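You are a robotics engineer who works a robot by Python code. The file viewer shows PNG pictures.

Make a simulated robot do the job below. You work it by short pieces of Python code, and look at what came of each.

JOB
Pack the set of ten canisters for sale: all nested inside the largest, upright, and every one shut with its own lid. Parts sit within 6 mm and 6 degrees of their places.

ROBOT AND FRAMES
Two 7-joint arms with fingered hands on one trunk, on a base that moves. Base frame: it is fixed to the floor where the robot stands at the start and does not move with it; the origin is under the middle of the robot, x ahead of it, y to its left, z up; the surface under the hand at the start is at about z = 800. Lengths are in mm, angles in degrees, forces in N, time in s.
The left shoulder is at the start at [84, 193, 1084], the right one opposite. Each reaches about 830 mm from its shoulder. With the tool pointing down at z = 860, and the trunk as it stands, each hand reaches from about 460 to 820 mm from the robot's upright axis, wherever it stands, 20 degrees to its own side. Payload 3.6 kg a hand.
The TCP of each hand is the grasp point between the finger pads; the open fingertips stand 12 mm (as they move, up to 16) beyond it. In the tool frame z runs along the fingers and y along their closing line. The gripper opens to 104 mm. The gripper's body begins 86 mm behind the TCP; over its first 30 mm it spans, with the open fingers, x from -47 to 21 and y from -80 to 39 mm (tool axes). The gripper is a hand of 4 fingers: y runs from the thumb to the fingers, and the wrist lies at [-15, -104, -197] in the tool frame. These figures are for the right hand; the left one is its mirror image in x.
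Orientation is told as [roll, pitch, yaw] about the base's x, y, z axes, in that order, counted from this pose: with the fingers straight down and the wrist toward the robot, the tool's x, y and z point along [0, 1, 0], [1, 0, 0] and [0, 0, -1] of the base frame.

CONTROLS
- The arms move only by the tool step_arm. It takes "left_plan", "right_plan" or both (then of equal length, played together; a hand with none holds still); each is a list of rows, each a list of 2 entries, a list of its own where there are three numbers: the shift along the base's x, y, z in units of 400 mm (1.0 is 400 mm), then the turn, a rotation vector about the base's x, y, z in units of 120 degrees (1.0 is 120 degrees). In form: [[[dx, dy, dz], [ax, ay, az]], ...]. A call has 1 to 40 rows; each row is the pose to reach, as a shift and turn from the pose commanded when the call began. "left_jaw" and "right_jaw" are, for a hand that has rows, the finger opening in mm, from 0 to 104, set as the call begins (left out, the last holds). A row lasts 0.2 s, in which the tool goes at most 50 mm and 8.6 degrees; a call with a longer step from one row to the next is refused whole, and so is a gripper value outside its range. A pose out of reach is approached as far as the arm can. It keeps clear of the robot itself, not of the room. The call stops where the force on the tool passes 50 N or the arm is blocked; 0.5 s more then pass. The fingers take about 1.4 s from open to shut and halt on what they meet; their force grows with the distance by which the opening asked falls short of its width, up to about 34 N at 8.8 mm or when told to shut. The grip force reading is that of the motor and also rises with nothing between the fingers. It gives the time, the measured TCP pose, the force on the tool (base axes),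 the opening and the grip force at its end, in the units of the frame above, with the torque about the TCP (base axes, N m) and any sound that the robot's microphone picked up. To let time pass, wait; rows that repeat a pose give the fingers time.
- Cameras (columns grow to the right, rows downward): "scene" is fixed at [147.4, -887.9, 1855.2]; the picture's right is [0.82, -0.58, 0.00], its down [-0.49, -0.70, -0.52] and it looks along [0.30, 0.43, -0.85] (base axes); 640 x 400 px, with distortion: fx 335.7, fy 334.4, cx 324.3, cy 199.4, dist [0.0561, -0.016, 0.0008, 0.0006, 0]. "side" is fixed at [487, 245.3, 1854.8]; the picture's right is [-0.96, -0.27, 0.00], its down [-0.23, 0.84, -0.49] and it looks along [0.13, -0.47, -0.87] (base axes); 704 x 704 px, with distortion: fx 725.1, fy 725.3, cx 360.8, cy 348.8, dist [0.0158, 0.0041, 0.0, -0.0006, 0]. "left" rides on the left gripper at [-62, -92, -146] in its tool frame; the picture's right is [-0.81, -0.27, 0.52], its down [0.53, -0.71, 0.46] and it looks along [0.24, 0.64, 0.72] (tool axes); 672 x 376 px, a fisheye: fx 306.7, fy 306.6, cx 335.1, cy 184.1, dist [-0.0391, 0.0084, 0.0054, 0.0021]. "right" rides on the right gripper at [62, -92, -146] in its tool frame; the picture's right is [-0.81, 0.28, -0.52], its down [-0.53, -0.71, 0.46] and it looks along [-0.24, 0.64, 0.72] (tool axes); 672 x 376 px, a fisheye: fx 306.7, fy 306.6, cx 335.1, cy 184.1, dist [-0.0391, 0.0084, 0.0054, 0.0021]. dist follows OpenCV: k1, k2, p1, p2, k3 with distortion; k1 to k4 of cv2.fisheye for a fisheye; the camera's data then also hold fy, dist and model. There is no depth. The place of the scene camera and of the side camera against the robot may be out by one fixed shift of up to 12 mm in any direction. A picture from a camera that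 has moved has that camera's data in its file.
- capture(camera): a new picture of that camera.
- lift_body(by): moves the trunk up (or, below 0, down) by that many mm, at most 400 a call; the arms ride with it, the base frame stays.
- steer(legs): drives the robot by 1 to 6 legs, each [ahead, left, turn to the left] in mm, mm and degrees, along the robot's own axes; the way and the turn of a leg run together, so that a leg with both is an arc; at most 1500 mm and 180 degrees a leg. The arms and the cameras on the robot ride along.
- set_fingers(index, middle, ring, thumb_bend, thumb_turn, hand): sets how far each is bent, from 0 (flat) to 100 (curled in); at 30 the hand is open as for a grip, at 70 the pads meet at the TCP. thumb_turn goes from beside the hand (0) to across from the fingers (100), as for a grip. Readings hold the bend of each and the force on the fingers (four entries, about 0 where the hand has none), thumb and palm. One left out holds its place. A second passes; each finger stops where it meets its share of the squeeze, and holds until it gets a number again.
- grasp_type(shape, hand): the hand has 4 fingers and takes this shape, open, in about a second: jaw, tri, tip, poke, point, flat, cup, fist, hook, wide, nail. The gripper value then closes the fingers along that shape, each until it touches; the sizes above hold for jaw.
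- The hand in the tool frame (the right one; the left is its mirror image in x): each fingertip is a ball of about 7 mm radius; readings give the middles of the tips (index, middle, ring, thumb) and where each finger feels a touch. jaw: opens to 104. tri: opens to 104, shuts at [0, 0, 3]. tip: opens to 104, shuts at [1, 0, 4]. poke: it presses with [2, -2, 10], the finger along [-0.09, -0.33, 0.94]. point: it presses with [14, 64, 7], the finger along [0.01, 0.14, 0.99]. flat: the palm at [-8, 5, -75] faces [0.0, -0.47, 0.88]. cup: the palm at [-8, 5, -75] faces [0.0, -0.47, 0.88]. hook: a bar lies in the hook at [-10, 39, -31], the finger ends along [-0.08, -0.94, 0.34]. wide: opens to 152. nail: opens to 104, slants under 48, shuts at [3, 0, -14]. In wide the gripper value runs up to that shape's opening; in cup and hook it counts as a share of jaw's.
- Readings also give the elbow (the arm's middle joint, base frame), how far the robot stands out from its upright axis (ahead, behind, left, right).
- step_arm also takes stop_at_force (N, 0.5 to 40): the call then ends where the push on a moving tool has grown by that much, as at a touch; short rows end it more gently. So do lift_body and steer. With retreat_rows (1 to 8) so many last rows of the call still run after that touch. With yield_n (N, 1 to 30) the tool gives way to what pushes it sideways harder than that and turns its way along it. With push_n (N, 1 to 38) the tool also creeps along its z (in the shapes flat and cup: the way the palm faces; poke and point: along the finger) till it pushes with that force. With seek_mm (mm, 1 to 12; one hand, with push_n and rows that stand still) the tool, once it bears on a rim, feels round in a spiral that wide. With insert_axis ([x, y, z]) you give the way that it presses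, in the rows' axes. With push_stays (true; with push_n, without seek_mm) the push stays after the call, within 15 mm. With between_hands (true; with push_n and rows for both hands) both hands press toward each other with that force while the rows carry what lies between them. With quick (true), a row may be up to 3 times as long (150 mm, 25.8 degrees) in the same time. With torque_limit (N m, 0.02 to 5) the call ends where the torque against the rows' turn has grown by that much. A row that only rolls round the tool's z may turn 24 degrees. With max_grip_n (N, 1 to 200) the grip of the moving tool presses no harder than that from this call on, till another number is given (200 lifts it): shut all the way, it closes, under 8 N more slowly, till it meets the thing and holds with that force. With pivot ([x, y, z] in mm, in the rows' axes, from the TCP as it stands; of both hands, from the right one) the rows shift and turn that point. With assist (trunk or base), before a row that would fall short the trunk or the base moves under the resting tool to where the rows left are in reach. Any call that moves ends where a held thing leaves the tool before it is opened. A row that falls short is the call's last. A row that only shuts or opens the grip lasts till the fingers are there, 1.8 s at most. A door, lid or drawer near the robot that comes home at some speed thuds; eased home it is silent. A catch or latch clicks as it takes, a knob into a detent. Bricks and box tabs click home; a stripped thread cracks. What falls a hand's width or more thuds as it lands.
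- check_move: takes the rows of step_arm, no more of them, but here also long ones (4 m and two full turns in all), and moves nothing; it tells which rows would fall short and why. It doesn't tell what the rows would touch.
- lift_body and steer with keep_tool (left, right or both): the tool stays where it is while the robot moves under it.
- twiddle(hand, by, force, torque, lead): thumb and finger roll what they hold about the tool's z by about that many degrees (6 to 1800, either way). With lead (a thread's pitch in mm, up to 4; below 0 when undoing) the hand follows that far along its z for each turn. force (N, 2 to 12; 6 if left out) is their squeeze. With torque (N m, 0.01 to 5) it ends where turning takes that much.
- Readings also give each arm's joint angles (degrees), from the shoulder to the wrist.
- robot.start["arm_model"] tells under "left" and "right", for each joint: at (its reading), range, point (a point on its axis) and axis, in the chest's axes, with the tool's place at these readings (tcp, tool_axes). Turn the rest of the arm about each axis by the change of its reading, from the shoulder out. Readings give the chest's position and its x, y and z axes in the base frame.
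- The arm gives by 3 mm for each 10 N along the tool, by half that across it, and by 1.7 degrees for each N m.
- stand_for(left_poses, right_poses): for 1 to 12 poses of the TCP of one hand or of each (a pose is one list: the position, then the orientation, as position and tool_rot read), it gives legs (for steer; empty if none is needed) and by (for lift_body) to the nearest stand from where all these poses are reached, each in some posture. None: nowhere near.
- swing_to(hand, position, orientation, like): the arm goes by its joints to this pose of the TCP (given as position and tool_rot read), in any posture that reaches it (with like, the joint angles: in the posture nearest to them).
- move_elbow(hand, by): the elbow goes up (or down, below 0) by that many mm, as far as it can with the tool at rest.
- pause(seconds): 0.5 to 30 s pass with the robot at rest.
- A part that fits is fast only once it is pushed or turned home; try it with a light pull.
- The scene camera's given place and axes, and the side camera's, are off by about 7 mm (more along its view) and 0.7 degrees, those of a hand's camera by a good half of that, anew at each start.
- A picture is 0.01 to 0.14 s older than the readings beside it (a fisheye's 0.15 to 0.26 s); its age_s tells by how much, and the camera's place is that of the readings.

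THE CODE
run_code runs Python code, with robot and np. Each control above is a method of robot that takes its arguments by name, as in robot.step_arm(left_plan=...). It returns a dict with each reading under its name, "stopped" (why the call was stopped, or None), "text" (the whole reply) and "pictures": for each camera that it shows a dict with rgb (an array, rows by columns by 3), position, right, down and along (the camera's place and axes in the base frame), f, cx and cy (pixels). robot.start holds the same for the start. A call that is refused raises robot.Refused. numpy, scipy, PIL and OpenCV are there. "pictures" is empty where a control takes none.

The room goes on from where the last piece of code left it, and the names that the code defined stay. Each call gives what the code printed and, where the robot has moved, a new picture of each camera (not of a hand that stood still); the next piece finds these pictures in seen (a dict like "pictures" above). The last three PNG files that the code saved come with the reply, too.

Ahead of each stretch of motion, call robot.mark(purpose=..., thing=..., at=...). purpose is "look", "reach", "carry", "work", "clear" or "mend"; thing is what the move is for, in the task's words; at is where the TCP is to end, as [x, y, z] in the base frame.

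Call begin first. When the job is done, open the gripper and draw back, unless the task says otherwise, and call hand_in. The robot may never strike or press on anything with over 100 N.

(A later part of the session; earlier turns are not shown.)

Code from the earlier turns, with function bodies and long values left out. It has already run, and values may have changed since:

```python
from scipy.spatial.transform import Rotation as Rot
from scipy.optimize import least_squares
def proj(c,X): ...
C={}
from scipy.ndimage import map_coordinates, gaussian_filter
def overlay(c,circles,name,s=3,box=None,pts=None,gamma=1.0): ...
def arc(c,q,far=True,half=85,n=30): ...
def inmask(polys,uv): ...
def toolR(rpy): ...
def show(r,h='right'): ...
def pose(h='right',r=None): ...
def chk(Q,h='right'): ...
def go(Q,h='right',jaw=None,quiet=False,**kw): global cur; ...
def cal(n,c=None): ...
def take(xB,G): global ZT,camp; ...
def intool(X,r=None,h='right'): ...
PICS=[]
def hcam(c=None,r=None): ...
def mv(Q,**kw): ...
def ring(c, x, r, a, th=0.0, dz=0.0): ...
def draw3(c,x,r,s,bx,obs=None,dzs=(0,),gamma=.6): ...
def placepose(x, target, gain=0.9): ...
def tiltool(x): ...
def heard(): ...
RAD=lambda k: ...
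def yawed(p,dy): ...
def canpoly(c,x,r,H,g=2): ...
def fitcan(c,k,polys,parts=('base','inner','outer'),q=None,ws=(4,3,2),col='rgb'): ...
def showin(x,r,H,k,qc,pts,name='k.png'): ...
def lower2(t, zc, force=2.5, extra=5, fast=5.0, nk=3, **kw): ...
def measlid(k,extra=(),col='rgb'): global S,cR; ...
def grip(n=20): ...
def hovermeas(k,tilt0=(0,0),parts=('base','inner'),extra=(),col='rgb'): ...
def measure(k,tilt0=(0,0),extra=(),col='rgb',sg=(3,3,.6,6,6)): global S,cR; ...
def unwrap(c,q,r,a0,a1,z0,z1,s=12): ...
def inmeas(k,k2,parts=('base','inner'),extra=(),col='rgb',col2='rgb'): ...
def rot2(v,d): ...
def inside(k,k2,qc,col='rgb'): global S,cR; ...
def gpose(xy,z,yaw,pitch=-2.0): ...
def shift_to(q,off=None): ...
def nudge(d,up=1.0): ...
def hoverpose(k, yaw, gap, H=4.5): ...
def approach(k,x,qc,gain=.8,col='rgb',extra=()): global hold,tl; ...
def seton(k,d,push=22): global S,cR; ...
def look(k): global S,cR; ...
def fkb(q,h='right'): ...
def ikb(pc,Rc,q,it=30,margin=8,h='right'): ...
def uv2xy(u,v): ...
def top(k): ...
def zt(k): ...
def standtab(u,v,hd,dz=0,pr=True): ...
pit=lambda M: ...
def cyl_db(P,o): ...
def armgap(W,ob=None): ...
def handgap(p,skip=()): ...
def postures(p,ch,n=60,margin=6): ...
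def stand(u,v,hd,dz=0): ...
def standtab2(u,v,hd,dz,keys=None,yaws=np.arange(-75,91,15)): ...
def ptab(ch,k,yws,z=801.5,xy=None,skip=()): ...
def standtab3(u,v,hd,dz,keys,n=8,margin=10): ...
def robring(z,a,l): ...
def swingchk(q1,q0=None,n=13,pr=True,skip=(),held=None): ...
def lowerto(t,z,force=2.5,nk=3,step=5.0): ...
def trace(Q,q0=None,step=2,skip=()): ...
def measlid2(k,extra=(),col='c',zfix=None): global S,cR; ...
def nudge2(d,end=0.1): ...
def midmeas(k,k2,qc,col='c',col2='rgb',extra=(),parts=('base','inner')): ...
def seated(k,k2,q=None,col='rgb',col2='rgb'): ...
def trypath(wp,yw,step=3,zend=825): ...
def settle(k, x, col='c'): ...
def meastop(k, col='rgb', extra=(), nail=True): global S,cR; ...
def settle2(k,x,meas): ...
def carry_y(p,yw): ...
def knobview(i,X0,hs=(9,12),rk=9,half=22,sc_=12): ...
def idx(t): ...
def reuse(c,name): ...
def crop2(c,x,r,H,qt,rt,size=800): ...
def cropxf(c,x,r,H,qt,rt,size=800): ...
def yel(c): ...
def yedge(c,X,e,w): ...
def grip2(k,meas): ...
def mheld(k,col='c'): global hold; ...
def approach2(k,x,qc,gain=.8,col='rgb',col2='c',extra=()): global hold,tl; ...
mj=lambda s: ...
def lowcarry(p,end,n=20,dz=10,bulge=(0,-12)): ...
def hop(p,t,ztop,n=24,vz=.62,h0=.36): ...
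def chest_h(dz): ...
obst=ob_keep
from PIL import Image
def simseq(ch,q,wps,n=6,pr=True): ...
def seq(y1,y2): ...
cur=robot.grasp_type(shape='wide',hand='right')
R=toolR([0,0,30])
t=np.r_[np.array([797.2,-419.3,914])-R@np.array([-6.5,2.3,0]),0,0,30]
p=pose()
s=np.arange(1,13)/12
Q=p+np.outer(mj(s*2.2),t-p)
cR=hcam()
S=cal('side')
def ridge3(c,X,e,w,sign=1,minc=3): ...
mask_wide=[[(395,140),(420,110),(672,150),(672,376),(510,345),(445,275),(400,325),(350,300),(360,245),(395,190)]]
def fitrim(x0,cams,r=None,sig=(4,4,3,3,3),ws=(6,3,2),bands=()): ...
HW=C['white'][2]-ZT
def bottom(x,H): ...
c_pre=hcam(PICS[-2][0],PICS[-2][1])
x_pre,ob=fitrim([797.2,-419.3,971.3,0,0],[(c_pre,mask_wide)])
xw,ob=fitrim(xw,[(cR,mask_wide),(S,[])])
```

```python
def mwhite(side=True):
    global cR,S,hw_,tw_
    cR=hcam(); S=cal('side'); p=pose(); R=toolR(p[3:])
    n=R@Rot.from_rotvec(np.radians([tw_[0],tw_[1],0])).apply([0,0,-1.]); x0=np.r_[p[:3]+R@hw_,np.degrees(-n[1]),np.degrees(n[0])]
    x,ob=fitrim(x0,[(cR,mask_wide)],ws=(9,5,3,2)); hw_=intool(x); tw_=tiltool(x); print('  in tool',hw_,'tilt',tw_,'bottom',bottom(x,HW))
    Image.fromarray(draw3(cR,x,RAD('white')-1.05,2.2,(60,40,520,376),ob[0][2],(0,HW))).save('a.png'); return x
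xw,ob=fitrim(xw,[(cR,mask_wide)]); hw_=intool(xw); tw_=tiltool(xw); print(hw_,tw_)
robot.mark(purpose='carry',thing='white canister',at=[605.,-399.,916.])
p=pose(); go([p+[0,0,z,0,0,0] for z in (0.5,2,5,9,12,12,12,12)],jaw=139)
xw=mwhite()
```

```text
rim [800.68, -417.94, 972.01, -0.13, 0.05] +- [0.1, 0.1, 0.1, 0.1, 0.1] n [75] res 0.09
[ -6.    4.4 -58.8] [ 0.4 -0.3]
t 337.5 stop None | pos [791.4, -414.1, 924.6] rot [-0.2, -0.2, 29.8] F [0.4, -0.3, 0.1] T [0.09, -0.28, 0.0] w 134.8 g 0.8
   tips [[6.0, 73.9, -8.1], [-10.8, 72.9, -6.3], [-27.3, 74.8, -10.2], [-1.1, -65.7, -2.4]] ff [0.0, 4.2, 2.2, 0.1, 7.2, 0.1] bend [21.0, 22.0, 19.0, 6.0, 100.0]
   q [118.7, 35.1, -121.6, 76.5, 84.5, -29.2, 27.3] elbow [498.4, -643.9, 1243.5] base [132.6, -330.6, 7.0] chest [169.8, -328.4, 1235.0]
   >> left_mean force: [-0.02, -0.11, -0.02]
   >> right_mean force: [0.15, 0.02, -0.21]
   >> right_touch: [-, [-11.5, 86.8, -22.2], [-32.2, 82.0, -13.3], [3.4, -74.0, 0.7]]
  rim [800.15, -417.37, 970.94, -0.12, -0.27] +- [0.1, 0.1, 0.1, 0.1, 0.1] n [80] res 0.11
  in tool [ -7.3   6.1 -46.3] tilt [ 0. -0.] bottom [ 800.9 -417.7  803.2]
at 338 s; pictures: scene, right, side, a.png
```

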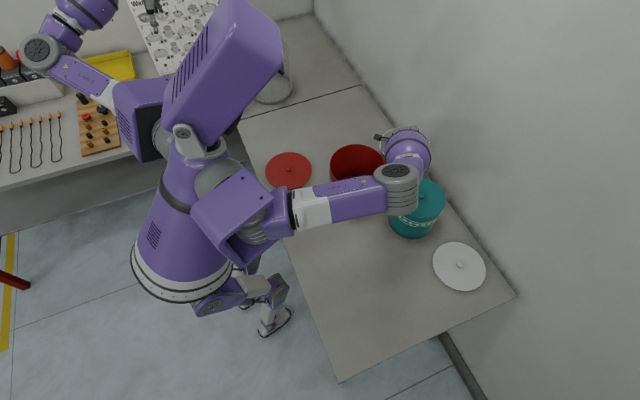

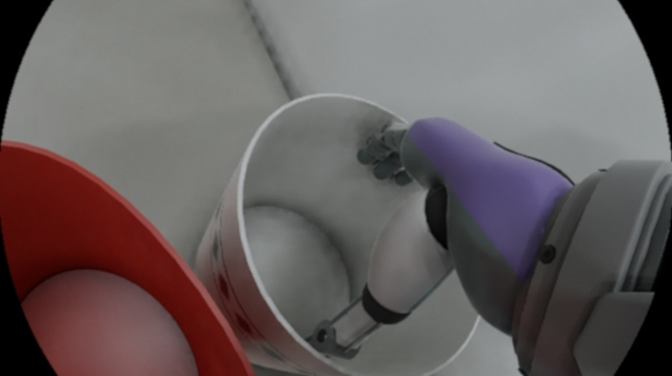

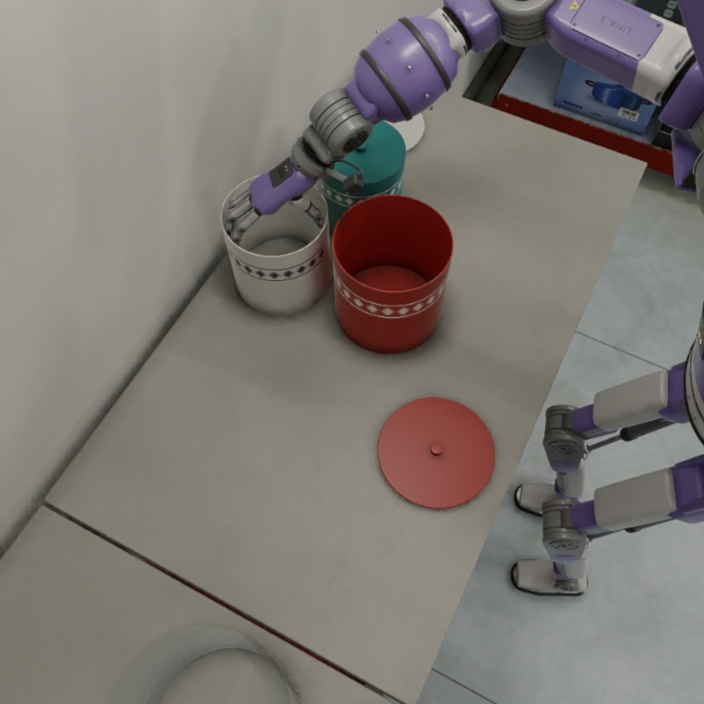

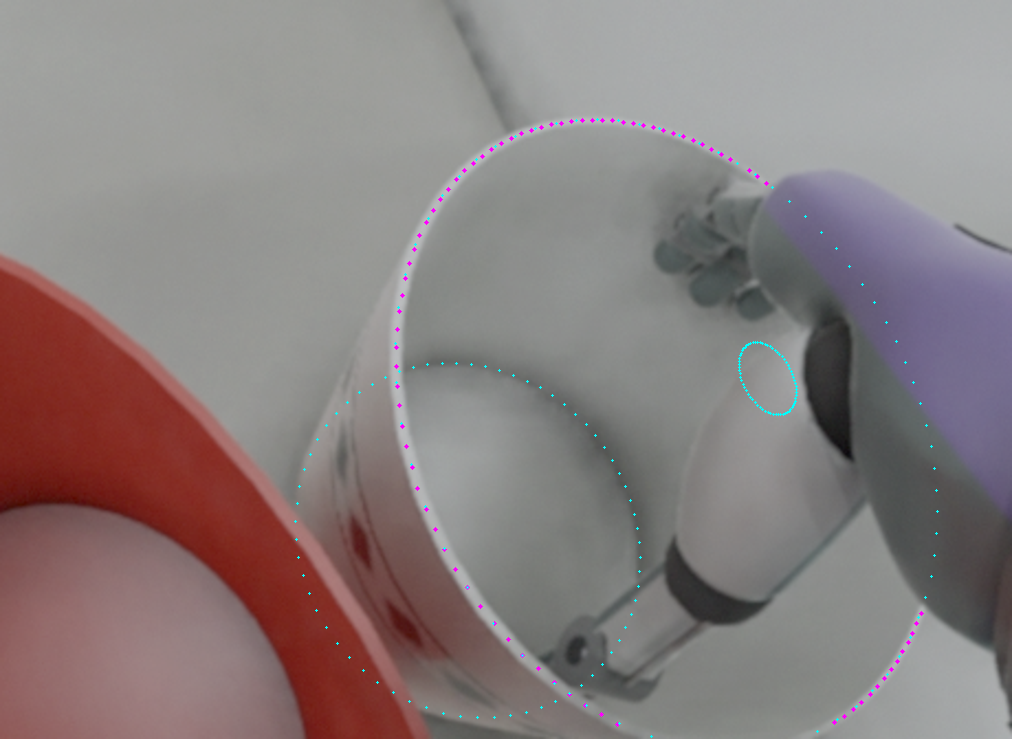

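```python
print(cur['text'].split('right_position')[1][:1500])
for i in range(4):
    cur=robot.pause(seconds=0.5); show(cur,'right')
```

```text
: [791.4, -414.1, 924.6]
right_tool_rot: [-0.2, -0.2, 29.8]
right_force: [0.4, -0.3, 0.1]
right_mean force: [0.15, 0.02, -0.21]
right_torque: [0.09, -0.28, 0.0]
right_width: 134.8
right_grasp_force: 0.8
right_shape: wide
right_bend: [21.0, 22.0, 19.0, 6.0, 100.0]
right_finger forces: [0.0, 4.2, 2.2, 0.1, 7.2, 0.1]
right_fingertips: [[6.0, 73.9, -8.1], [-10.8, 72.9, -6.3], [-27.3, 74.8, -10.2], [-1.1, -65.7, -2.4]]
right_touch: [-, [-11.5, 86.8, -22.2], [-32.2, 82.0, -13.3], [3.4, -74.0, 0.7]]
right_joint angles: [118.7, 35.1, -121.6, 76.5, 84.5, -29.2, 27.3]
right_elbow: [498.4, -643.9, 1243.5]
right joints allow a turn about the tool's z of: [0.0, 0.0]
trunk travel left (down, up): [-457.0, 79.0]
robot x, y, heading: [132.6, -330.6, 7.0]
stands out: [734.0, 260.0, 711.0, 429.0]
chest position: [169.8, -328.4, 1235.0]
chest axes: [[0.9172, 0.1139, -0.3818], [-0.1233, 0.9924, 0.0], [0.3789, 0.0471, 0.9242]]
t 338.1 stop None | pos [791.4, -414.1, 924.5] rot [-0.2, -0.3, 29.8] F [0.1, 0.3, 0.4] T [0.18, -0.27, 0.01] w 136.4 g 0.3
   tips [[6.6, 75.2, -8.9], [-10.8, 72.9, -6.3], [-27.3, 74.8, -10.2], [-1.1, -65.7, -2.4]] ff [0.0, 4.5, 2.1, 0.1, 7.3, 0.1] bend [20.0, 22.0, 19.0, 7.0, 100.0]
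   q [118.7, 35.1, -121.6, 76.5, 84.4, -29.1, 27.4] elbow [498.4, -643.9, 1243.5] base [132.6, -330.6, 7.0] chest [169.7, -328.4, 1235.0]
   >> left_mean force: [0.12, 0.27, 0.12]
   >> right_mean force: [0.29, -0.15, 0.36]
   >> right_touch: [-, [-10.8, 85.8, -22.1], [-32.5, 82.6, -13.0], [2.8, -74.6, 1.0]]
t 338.6 stop None | pos [791.4, -414.2, 924.5] rot [-0.2, -0.3, 29.8] F [0.1, 1.2, -0.2] T [0.11, -0.23, 0.06] w 136.4 g 0.7
   tips [[6.6, 75.2, -8.9], [-10.8, 72.9, -6.3], [-27.3, 74.8, -10.2], [-1.1, -65.7, -2.4]] ff [0.0, 4.5, 2.0, 0.1, 7.3, 0.1] bend [20.0, 22.0, 19.0, 7.0, 100.0]
   q [118.7, 35.1, -121.6, 76.5, 84.4, -29.1, 27.4] elbow [498.4, -643.9, 1243.5] base [132.6, -330.6, 7.0] chest [169.7, -328.3, 1235.0]
   >> left_mean force: [0.29, -0.02, 0.13]
   >> right_mean force: [1.05, 0.31, 0.25]
   >> right_touch: [-, [-11.4, 86.2, -22.1], [-31.1, 82.1, -12.9], [2.9, -74.8, 1.0]]
t 339.1 stop None | pos [791.4, -414.2, 924.6] rot [-0.2, -0.3, 29.8] F [0.5, -0.5, -0.2] T [0.13, -0.2, 0.0] w 136.4 g 1.0
   tips [[6.6, 75.2, -8.9], [-10.8, 72.9, -6.3], [-27.3, 74.8, -10.2], [-1.1, -65.7, -2.4]] ff [0.0, 4.4, 2.0, 0.1, 7.3, 0.0] bend [20.0, 22.0, 19.0, 7.0, 100.0]
   q [118.7, 35.1, -121.6, 76.5, 84.4, -29.1, 27.4] elbow [498.4, -643.9, 1243.5] base [132.6, -330.6, 7.0] chest [169.7, -328.3, 1235.0]
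   >> left_mean force: [0.65, -0.21, -0.25]
   >> right_mean force: [0.74, 0.64, -0.11]
   >> right_touch: [-, [-10.9, 86.3, -21.1], [-31.0, 82.2, -13.1], [2.7, -75.3, 0.9]]
t 339.6 stop None | pos [791.4, -414.2, 924.6] rot [-0.2, -0.3, 29.8] F [1.5, 0.3, -0.2] T [0.09, -0.28, 0.01] w 136.4 g 0.6
   tips [[6.6, 75.2, -8.9], [-10.8, 72.9, -6.3], [-27.3, 74.8, -10.2], [-1.1, -65.7, -2.4]] ff [0.1, 4.5, 2.0, 0.0, 7.1, 0.0] bend [20.0, 22.0, 19.0, 7.0, 100.0]
   q [118.7, 35.1, -121.6, 76.5, 84.4, -29.1, 27.4] elbow [498.4, -643.9, 1243.5] base [132.6, -330.6, 7.0] chest [169.7, -328.3, 1235.0]
   >> left_mean force: [-0.11, -0.05, -0.17]
   >> right_mean force: [0.89, -0.06, 0.39]
   >> right_touch: [-, [-10.8, 86.4, -22.0], [-31.2, 81.7, -12.2], [2.8, -75.8, 1.2]]
at 340 s; pictures: scene, side
```

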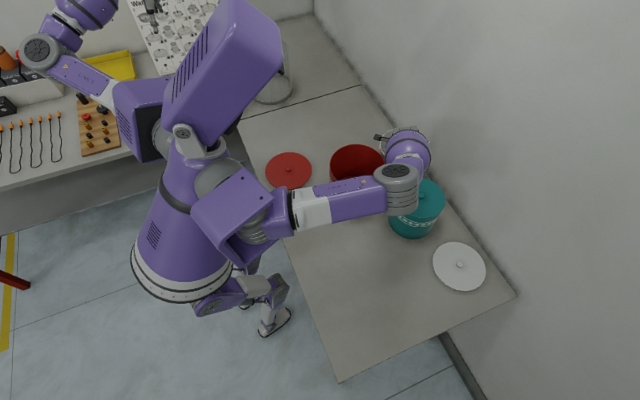

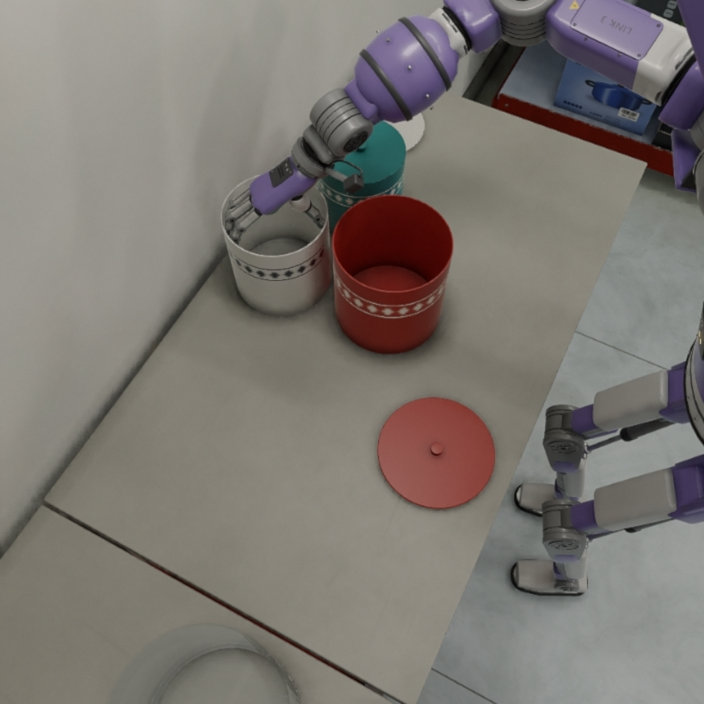

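```python
robot.mark(purpose='mend',thing='white canister',at=[float(a) for a in pose()[:3]])
go([pose()]*4,jaw=150)
xw=mwhite()
```

```text
t 341.5 stop None | pos [790.4, -413.6, 924.9] rot [0.0, 0.2, 29.9] F [-0.5, -0.3, -3.3] T [0.02, 0.01, -0.02] w 147.4 g 0.0
   tips [[6.0, 78.7, -12.8], [-11.3, 77.0, -9.0], [-26.2, 77.4, -13.1], [-3.4, -62.7, -3.1]] ff [6.6, 22.4, 15.3, 0.0, 48.5, 0.0] bend [16.0, 20.0, 17.0, 20.0, 100.0]
   q [118.6, 34.9, -121.5, 76.2, 85.2, -29.6, 26.7] elbow [501.6, -639.6, 1242.4] base [132.6, -330.6, 7.0] chest [169.9, -328.4, 1235.0]
   >> left_mean force: [-0.12, -0.06, -0.11]
   >> right_mean force: [0.05, -0.08, -1.7]
   >> right_touch: [[10.9, 87.2, -13.9], [-10.3, 88.1, -25.8], [-31.4, 85.8, -15.6], [0.7, -72.3, -0.6]]
  rim [802.16, -416.26, 974.1, 0.18, -0.01] +- [0.1, 0.1, 0.1, 0.1, 0.1] n [81] res 0.09
  in tool [ -8.2   8.7 -49.2] tilt [-0.3  0.2] bottom [ 802.2 -415.7  806.4]
at 342 s; pictures: scene, right, side, a.png
```

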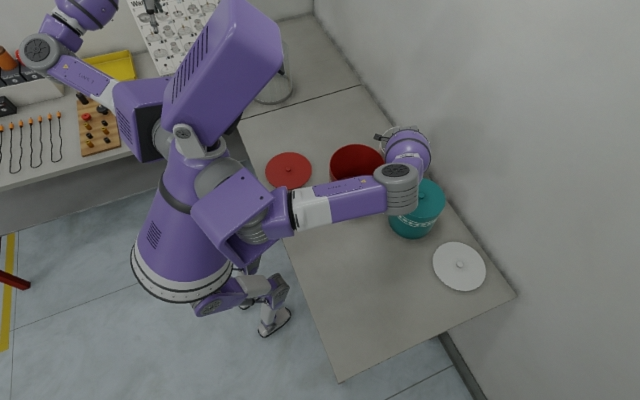

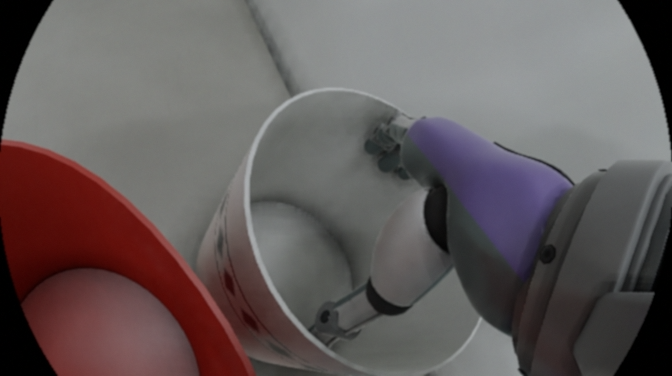

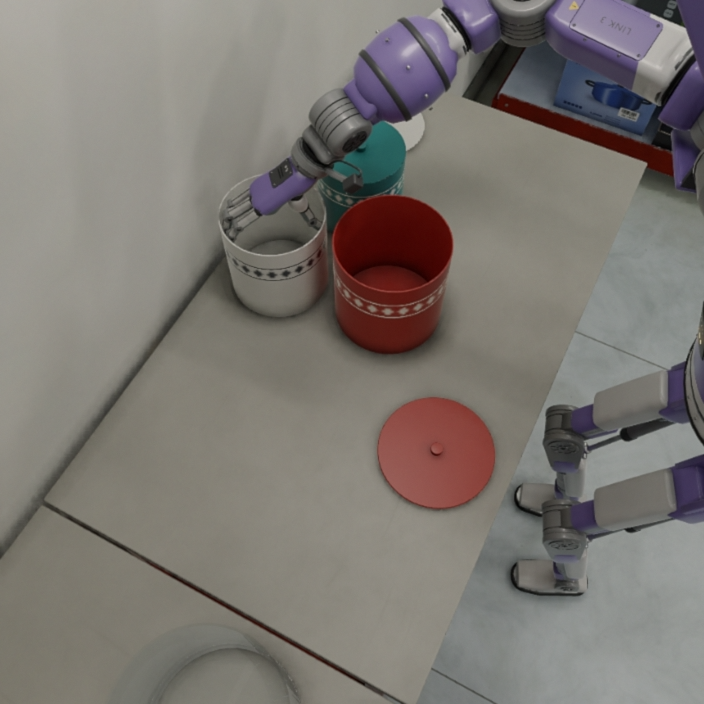

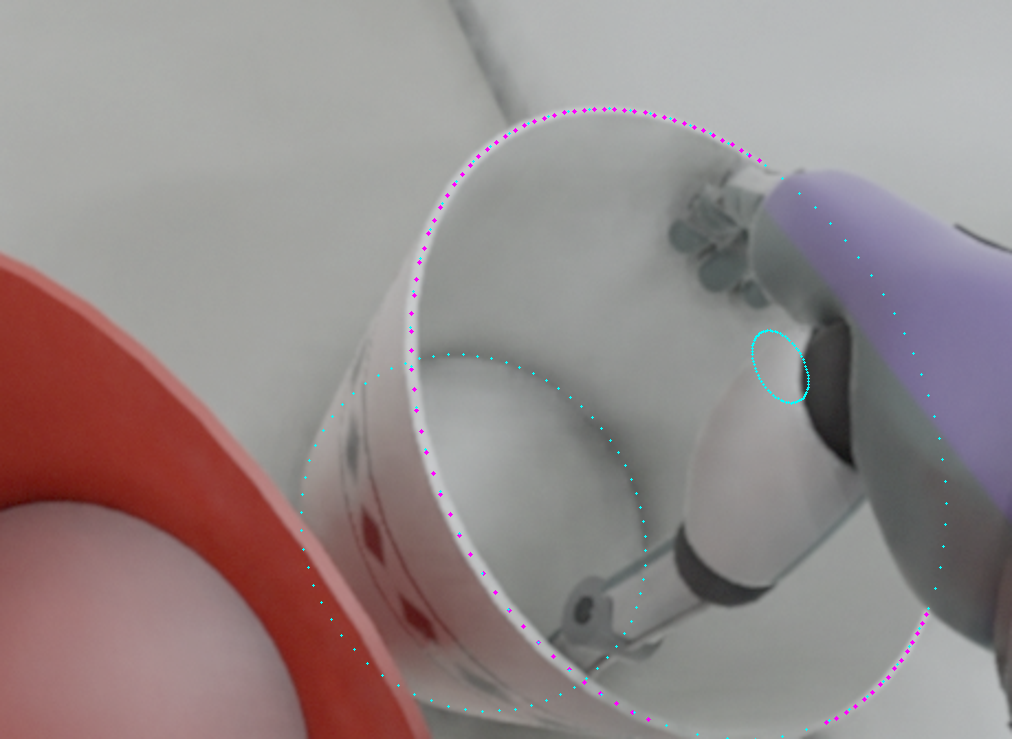

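```python
print(heard())
robot.mark(purpose='carry',thing='white canister',at=[597.,-401.,925.])
p=pose(); mv([p+[0,0,z,0,0,0] for z in (2,7,14,19,20,20)])
xw=mwhite()
```

```text
[]
t 343.6 stop None | pos [791.1, -416.0, 944.7] rot [0.0, 0.2, 29.9] F [0.1, -0.8, -2.5] T [0.02, 0.07, 0.01] w 148.3 g 0.0
   tips [[5.0, 83.7, -15.3], [-11.3, 80.9, -12.0], [-27.3, 80.8, -15.0], [0.7, -58.6, -0.5]] ff [0.8, 25.0, 22.5, 0.1, 56.0, 0.1] bend [13.0, 17.0, 14.0, 32.0, 100.0]
   q [120.4, 35.9, -120.3, 77.3, 86.6, -31.9, 25.4] elbow [497.9, -645.8, 1250.3] base [132.6, -330.6, 7.0] chest [169.9, -328.4, 1235.0]
   >> right_touch: [[9.8, 91.5, -10.1], [-10.8, 90.6, -29.5], [-30.4, 88.3, -17.8], [4.3, -68.5, 0.8]]
  rim [804.11, -416.37, 994.01, 1.27, -1.18] +- [0.1, 0.1, 0.1, 0.1, 0.1] n [90] res 0.12
  in tool [ -6.8  10.9 -49.3] tilt [-1.9  0.5] bottom [ 807.6 -412.7  826.3]
at 344 s; pictures: scene, right, side, a.png
```

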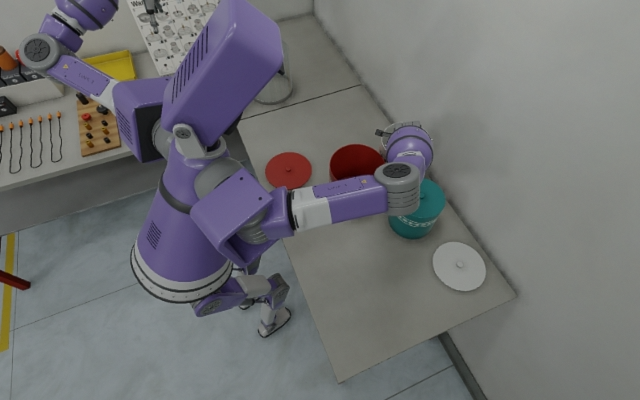

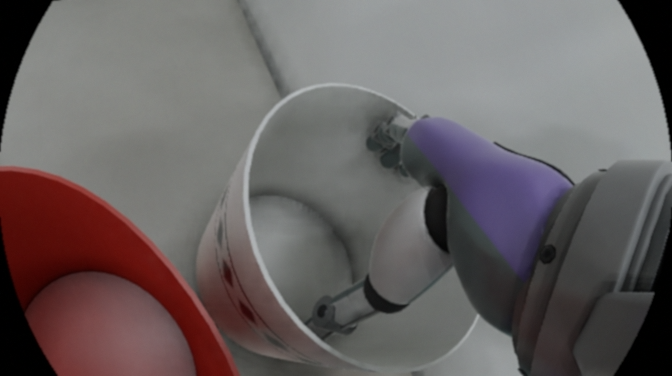

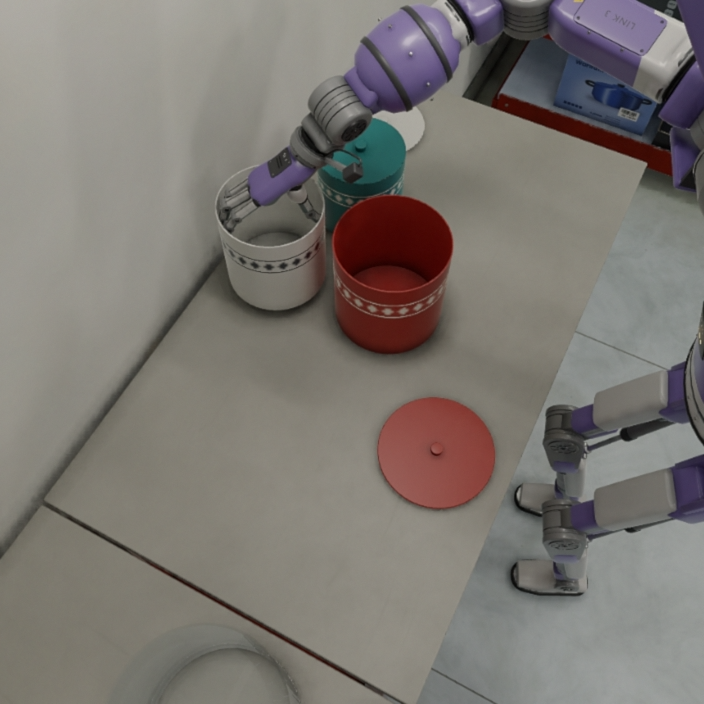

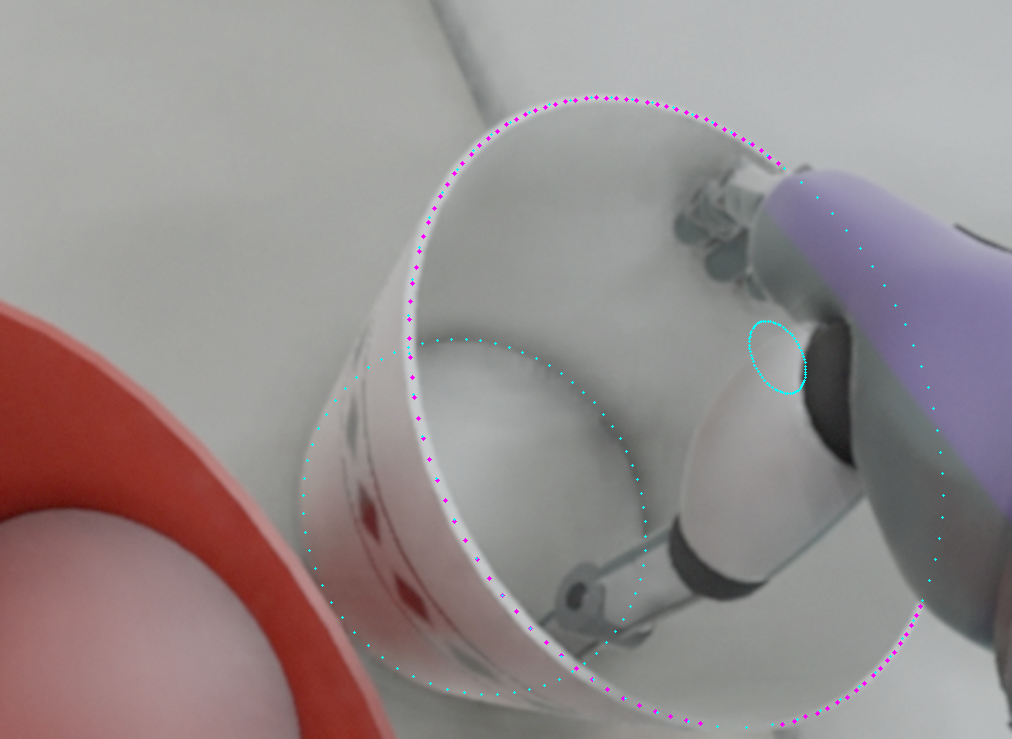

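```python
go([pose()]*3,jaw=144)
xw=mwhite()
```

```text
t 344.9 stop stopped in row 3 (right hand): the held thing left the tool; the commanded pose is now the measured one | pos [792.9, -415.1, 947.2] rot [-0.1, -0.8, 29.8] F [0.8, 0.9, 2.8] T [0.29, -0.56, 0.01] w 120.7 g 0.0
   tips [[5.7, 75.5, -9.2], [-9.5, 72.7, -8.3], [-26.4, 76.6, -11.9], [-1.5, -64.8, -2.4]] ff [2.6, 12.4, 2.6, 0.1, 18.0, 0.0] bend [20.0, 22.0, 19.0, 21.0, 90.0]
   q [120.7, 36.2, -120.4, 77.8, 85.5, -31.1, 26.3] elbow [494.7, -647.3, 1249.0] base [132.6, -330.6, 7.0] chest [169.3, -328.4, 1235.1]
   >> left_mean force: [0.0, 0.04, -0.21]
   >> right_mean force: [0.11, 0.14, 0.07]
   >> right_touch: [[10.1, 81.3, -10.2], [-9.9, 86.1, -21.1], [-31.0, 82.8, -14.4], [1.0, -73.3, 0.3]]
  rim [803.13, -422.76, 972.46, -0.52, 0.8] +- [0.1, 0.1, 0.1, 0.1, 0.1] n [81] res 0.11
  in tool [-11.8   5.4 -25.2] tilt [1.8 0.1] bottom [ 800.8 -424.3  804.7]
at 346 s; pictures: scene, right, side, a.png
```

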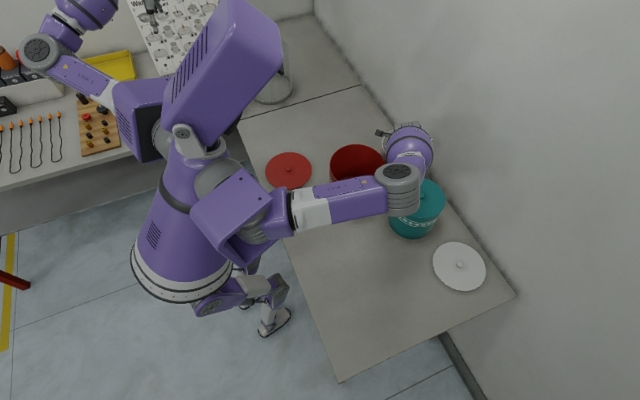

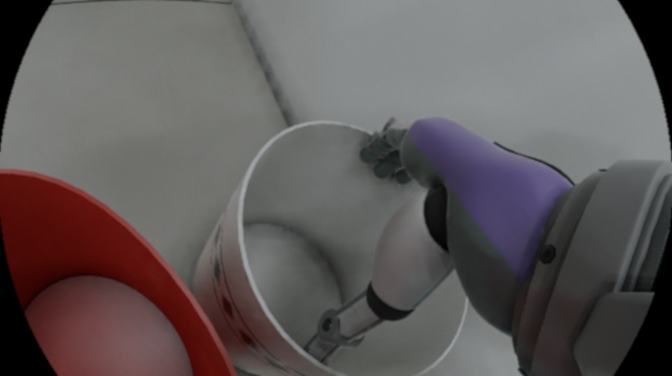

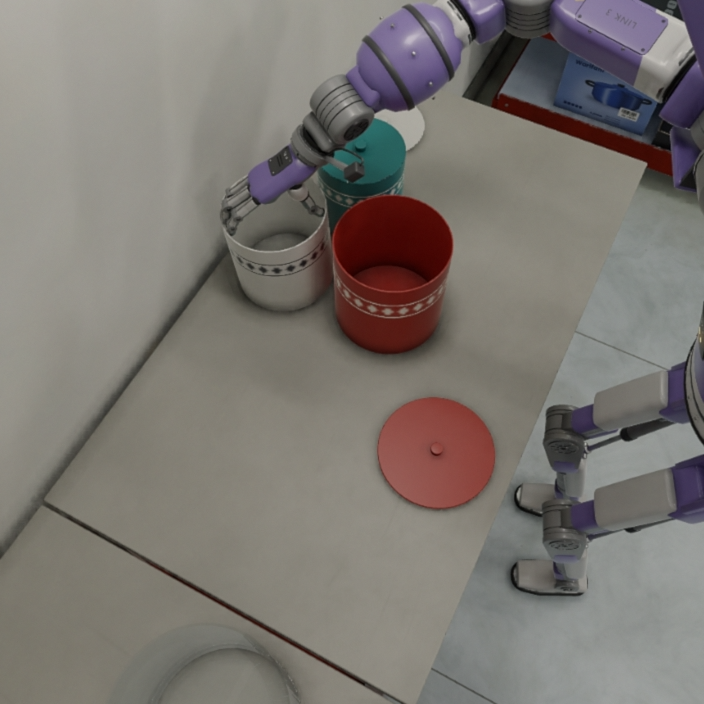

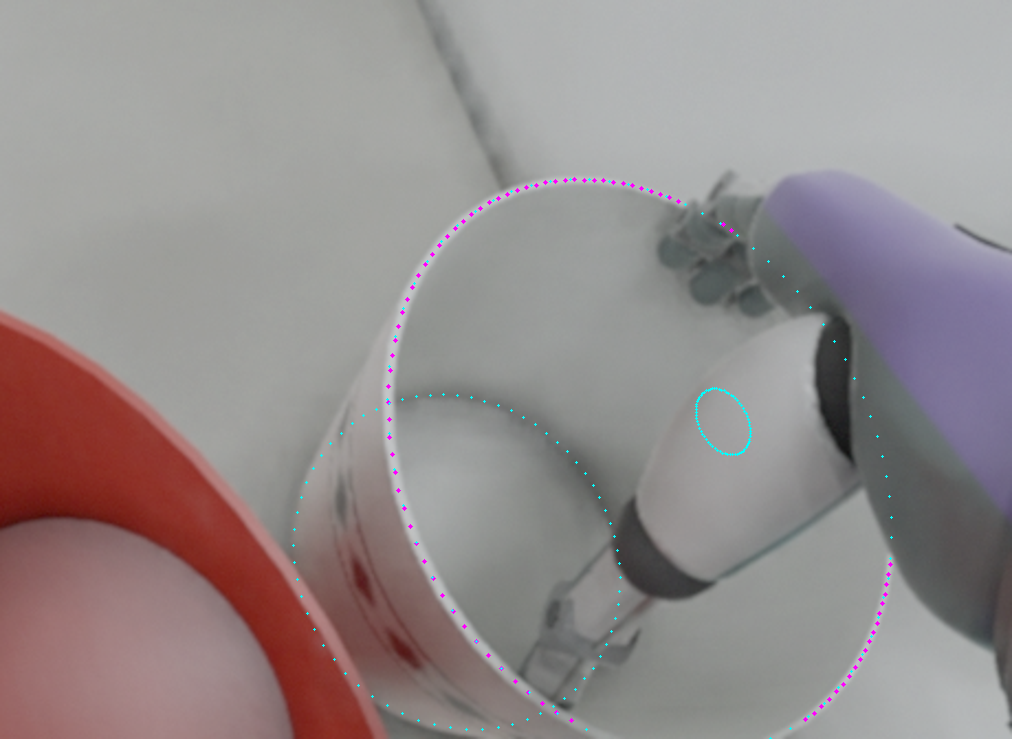

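```python
print(heard())
R=toolR([0,0,30]); t=np.r_[np.array([801.,-424.,918])-R@np.array([-7,2.5,0]),0,0,30]; p=pose()
robot.mark(purpose='mend',thing='white canister',at=[float(a) for a in t[:3]])
Q=np.array([p,p]+[p+(t-p)*s for s in (.12,.4,.72,.93,1)]); go(Q,jaw=112)
hw_=np.array([-7,2.5,-53.]); tw_=np.zeros(2); xw=mwhite()
```

```text
[]
t 347.5 stop None | pos [792.5, -419.7, 918.3] rot [0.2, 0.9, 29.9] F [-0.7, -1.7, 0.2] T [0.01, 0.02, 0.0] w 113.0 g 0.0
   tips [[5.7, 63.6, -0.6], [-10.9, 62.1, 2.5], [-27.4, 63.8, -2.0], [-0.3, -62.7, -0.9]] ff [0.0, 0.0, 0.0, 0.0, 0.0, 0.0] bend [29.0, 28.0, 27.0, 38.0, 97.0]
   q [116.7, 35.0, -119.7, 74.1, 87.0, -30.4, 23.3] elbow [500.6, -639.9, 1232.3] base [132.6, -330.6, 7.0] chest [169.6, -328.4, 1235.0]
  rim [796.99, -423.97, 972.68, -0.05, -0.24] +- [0.1, 0.1, 0.1, 0.1, 0.1] n [73] res 0.11
  in tool [ -5.8   0.9 -54.4] tilt [-1.1 -0.4] bottom [ 797.7 -424.1  804.9]
at 348 s; pictures: scene, right, side, a.png
```

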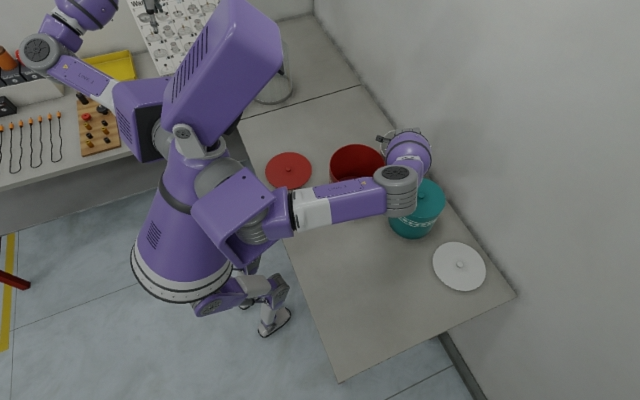

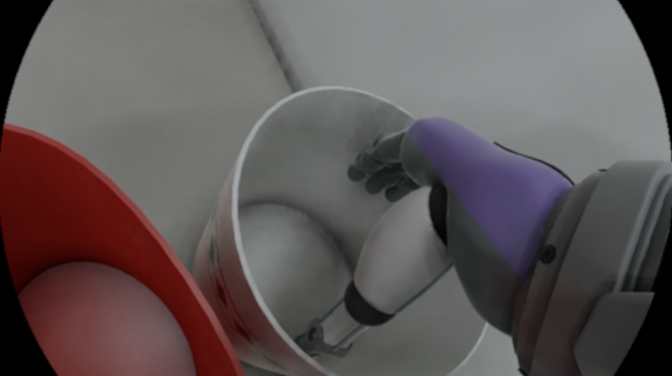

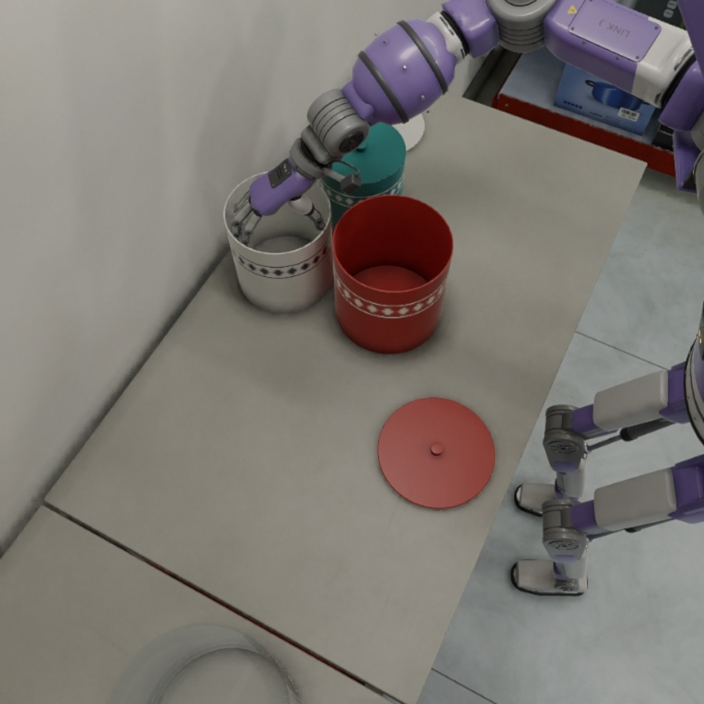

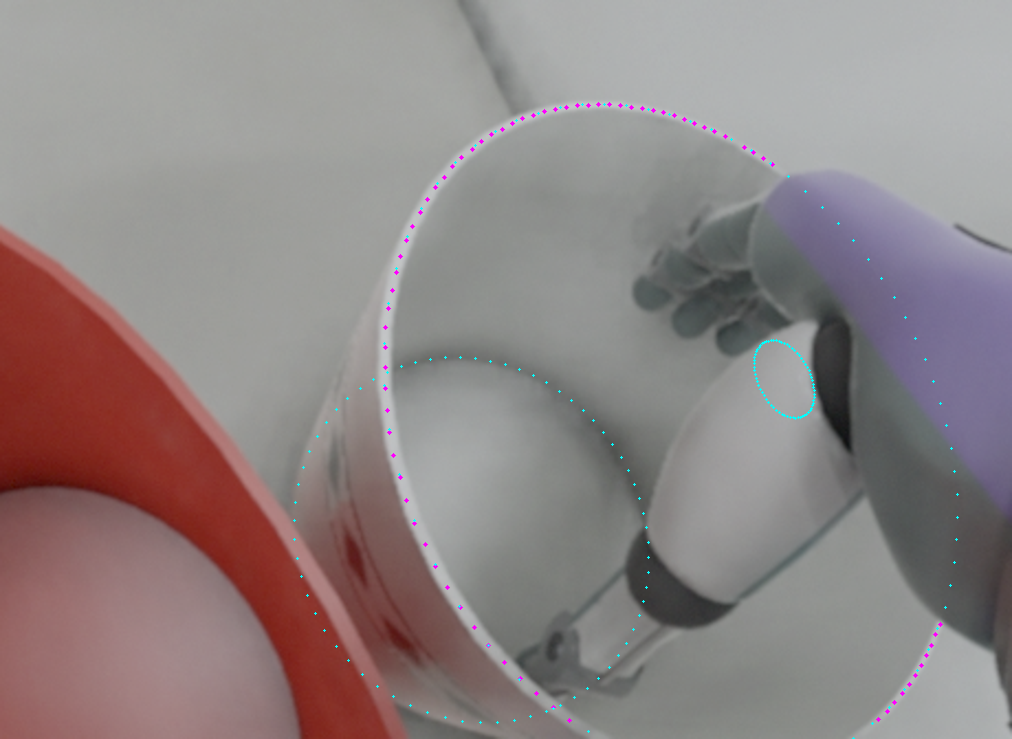

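```python
go([pose()]*8,jaw=145)
xw=mwhite()
```

```text
t 350.2 stop None | pos [792.7, -419.8, 916.1] rot [0.2, 1.0, 29.9] F [-0.8, 0.5, -2.4] T [0.01, 0.11, 0.01] w 145.4 g 0.0
   tips [[7.2, 80.8, -12.4], [-11.0, 77.0, -8.1], [-26.3, 76.3, -12.6], [0.6, -62.4, -1.4]] ff [0.0, 23.9, 16.8, 0.1, 40.0, 0.1] bend [16.0, 20.0, 18.0, 32.0, 100.0]
   q [116.6, 35.0, -119.6, 74.0, 87.3, -30.5, 23.0] elbow [500.6, -639.9, 1232.3] base [132.6, -330.6, 7.0] chest [169.8, -328.4, 1235.0]
   >> left_mean force: [0.06, 0.11, 0.0]
   >> right_mean force: [0.04, -0.12, -1.78]
   >> right_touch: [-, [-10.5, 88.5, -25.8], [-30.9, 83.8, -15.5], [4.9, -71.2, 0.4]]
  rim [801.22, -419.73, 973.33, -0.37, -1.81] +- [0.1, 0.1, 0.1, 0.1, 0.1] n [77] res 0.10
  in tool [ -4.    6.4 -57.4] tilt [-2.4 -1.4] bottom [ 806.5 -420.8  805.7]
at 350 s; pictures: scene, right, side, a.png
```

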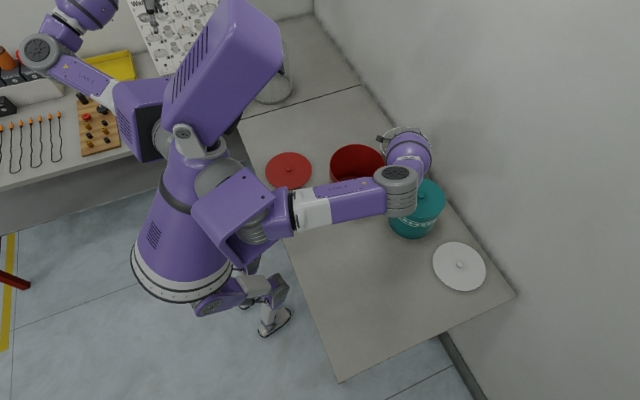

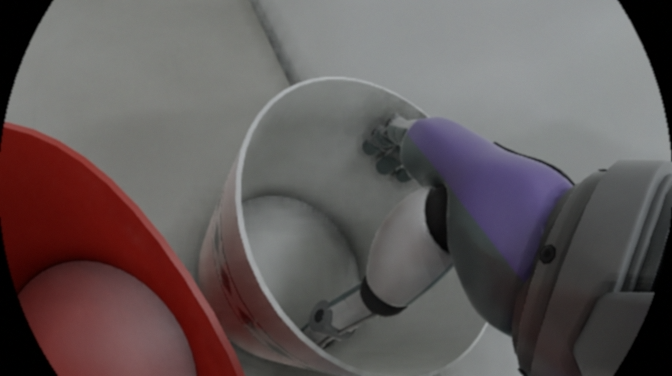

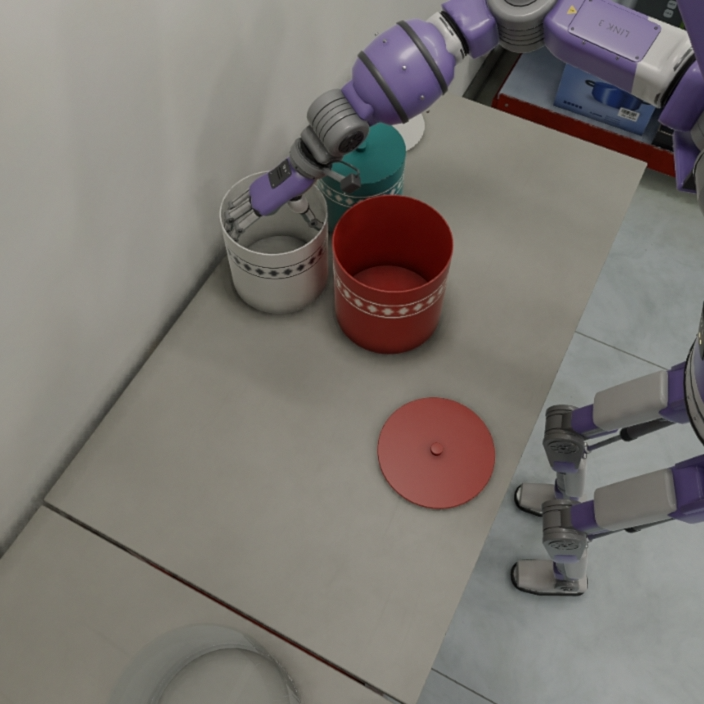

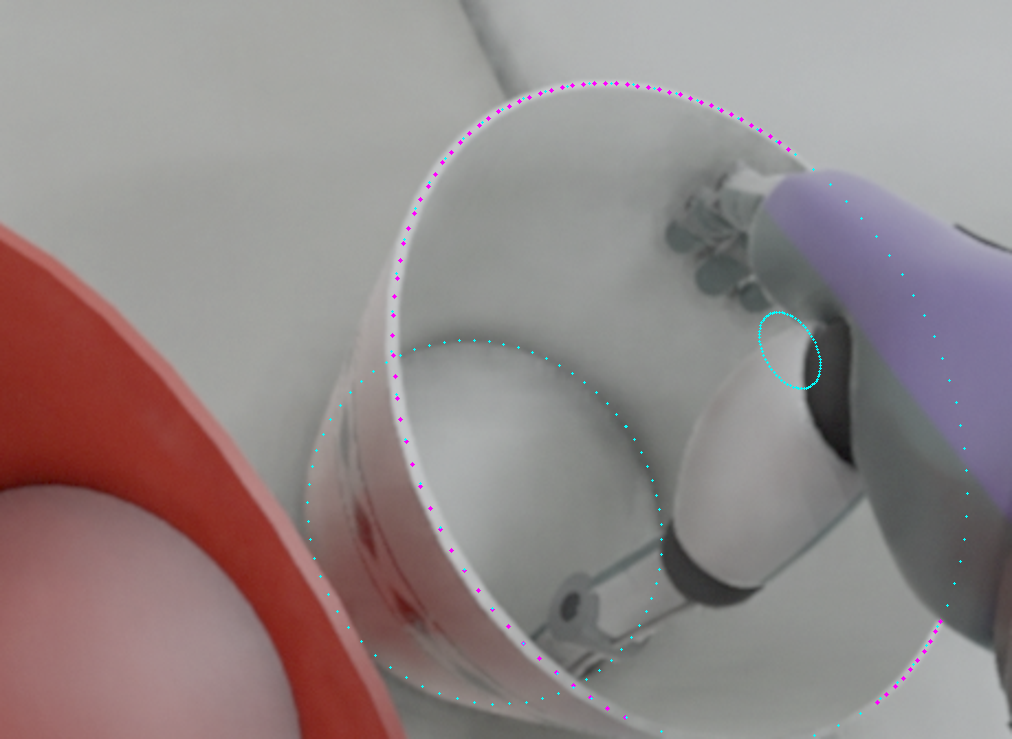

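```python
RC=np.array([607.6,-403.6,988.2])
t=placepose(xw,[RC[0],RC[1],RC[2]+24+HW],gain=1.); p=pose(); print(t)
Q=hop(p,t,t[2],n=20,vz=.6,h0=.38); Q[:,3:]=p[3:]+np.outer(mj(np.arange(1,21)/10),t[3:]-p[3:])
def wbot(q):
    R=toolR(q[3:]); n=R@Rot.from_rotvec(np.radians([tw_[0],tw_[1],0])).apply([0,0,-1.]); return q[:3]+R@hw_-HW*n
for q in Q:
    b=wbot(q); print(np.round(q,1),np.round(b),'side gap',round(np.hypot(*(b[:2]-RC[:2]))-173),'over',round(b[2]-RC[2]),'teal',round(np.hypot(*(b[:2]-C['teal'][:2]))-159))
chk(Q)
```

```text
[ 597.3 -403.3 1123.     1.4    2.4   29.9]
[ 792.7 -419.8  917.2    0.2    1.    29.9] [ 806. -421.  807.] side gap 27 over -181 teal 41
[ 792.7 -419.8  923.4    0.3    1.1   29.9] [ 806. -421.  813.] side gap 26 over -175 teal 41
[ 792.7 -419.8  937.5    0.4    1.2   29.9] [ 806. -421.  827.] side gap 26 over -161 teal 41
[ 792.7 -419.8  959.5    0.6    1.4   29.9] [ 805. -420.  849.] side gap 26 over -139 teal 41
[ 792.7 -419.8  987.8    0.8    1.7   29.9] [ 805. -420.  877.] side gap 25 over -111 teal 41
[ 792.7 -419.8 1019.6    1.     1.9   29.9] [ 804. -420.  909.] side gap 24 over -79 teal 41
[ 792.7 -419.8 1051.3    1.2    2.2   29.9] [ 804. -420.  941.] side gap 24 over -48 teal 40
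[ 792.6 -419.8 1079.6    1.4    2.3   29.9] [ 803. -420.  969.] side gap 23 over -19 teal 40
[ 790.3 -419.6 1101.6    1.4    2.4   29.9] [ 801. -420.  991.] side gap 21 over 3 teal 39
[ 782.3 -418.9 1115.7    1.4    2.4   29.9] [ 793. -419. 1005.] side gap 13 over 17 teal 36
[ 767.2 -417.6 1122.     1.4    2.4   29.9] [ 777. -418. 1011.] side gap -3 over 23 teal 32
[ 745.3 -415.8 1123.     1.4    2.4   29.9] [ 756. -416. 1012.] side gap -24 over 24 teal 27
[ 718.4 -413.5 1123.     1.4    2.4   29.9] [ 729. -414. 1012.] side gap -51 over 24 teal 25
[ 689.1 -411.1 1123.     1.4    2.4   29.9] [ 699. -411. 1012.] side gap -81 over 24 teal 27
[ 660.4 -408.6 1123.     1.4    2.4   29.9] [ 671. -409. 1012.] side gap -110 over 24 teal 33
[ 635.2 -406.5 1123.     1.4    2.4   29.9] [ 646. -407. 1012.] side gap -135 over 24 teal 42
[ 615.9 -404.9 1123.     1.4    2.4   29.9] [ 626. -405. 1012.] side gap -154 over 24 teal 51
[ 603.6 -403.8 1123.     1.4    2.4   29.9] [ 614. -404. 1012.] side gap -167 over 24 teal 57
[ 598.2 -403.4 1123.     1.4    2.4   29.9] [ 609. -404. 1012.] side gap -172 over 24 teal 60
[ 597.3 -403.3 1123.     1.4    2.4   29.9] [ 608. -404. 1012.] side gap -173 over 24 teal 60
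check: every row is in reach
at 350 s; pictures: scene, side
```

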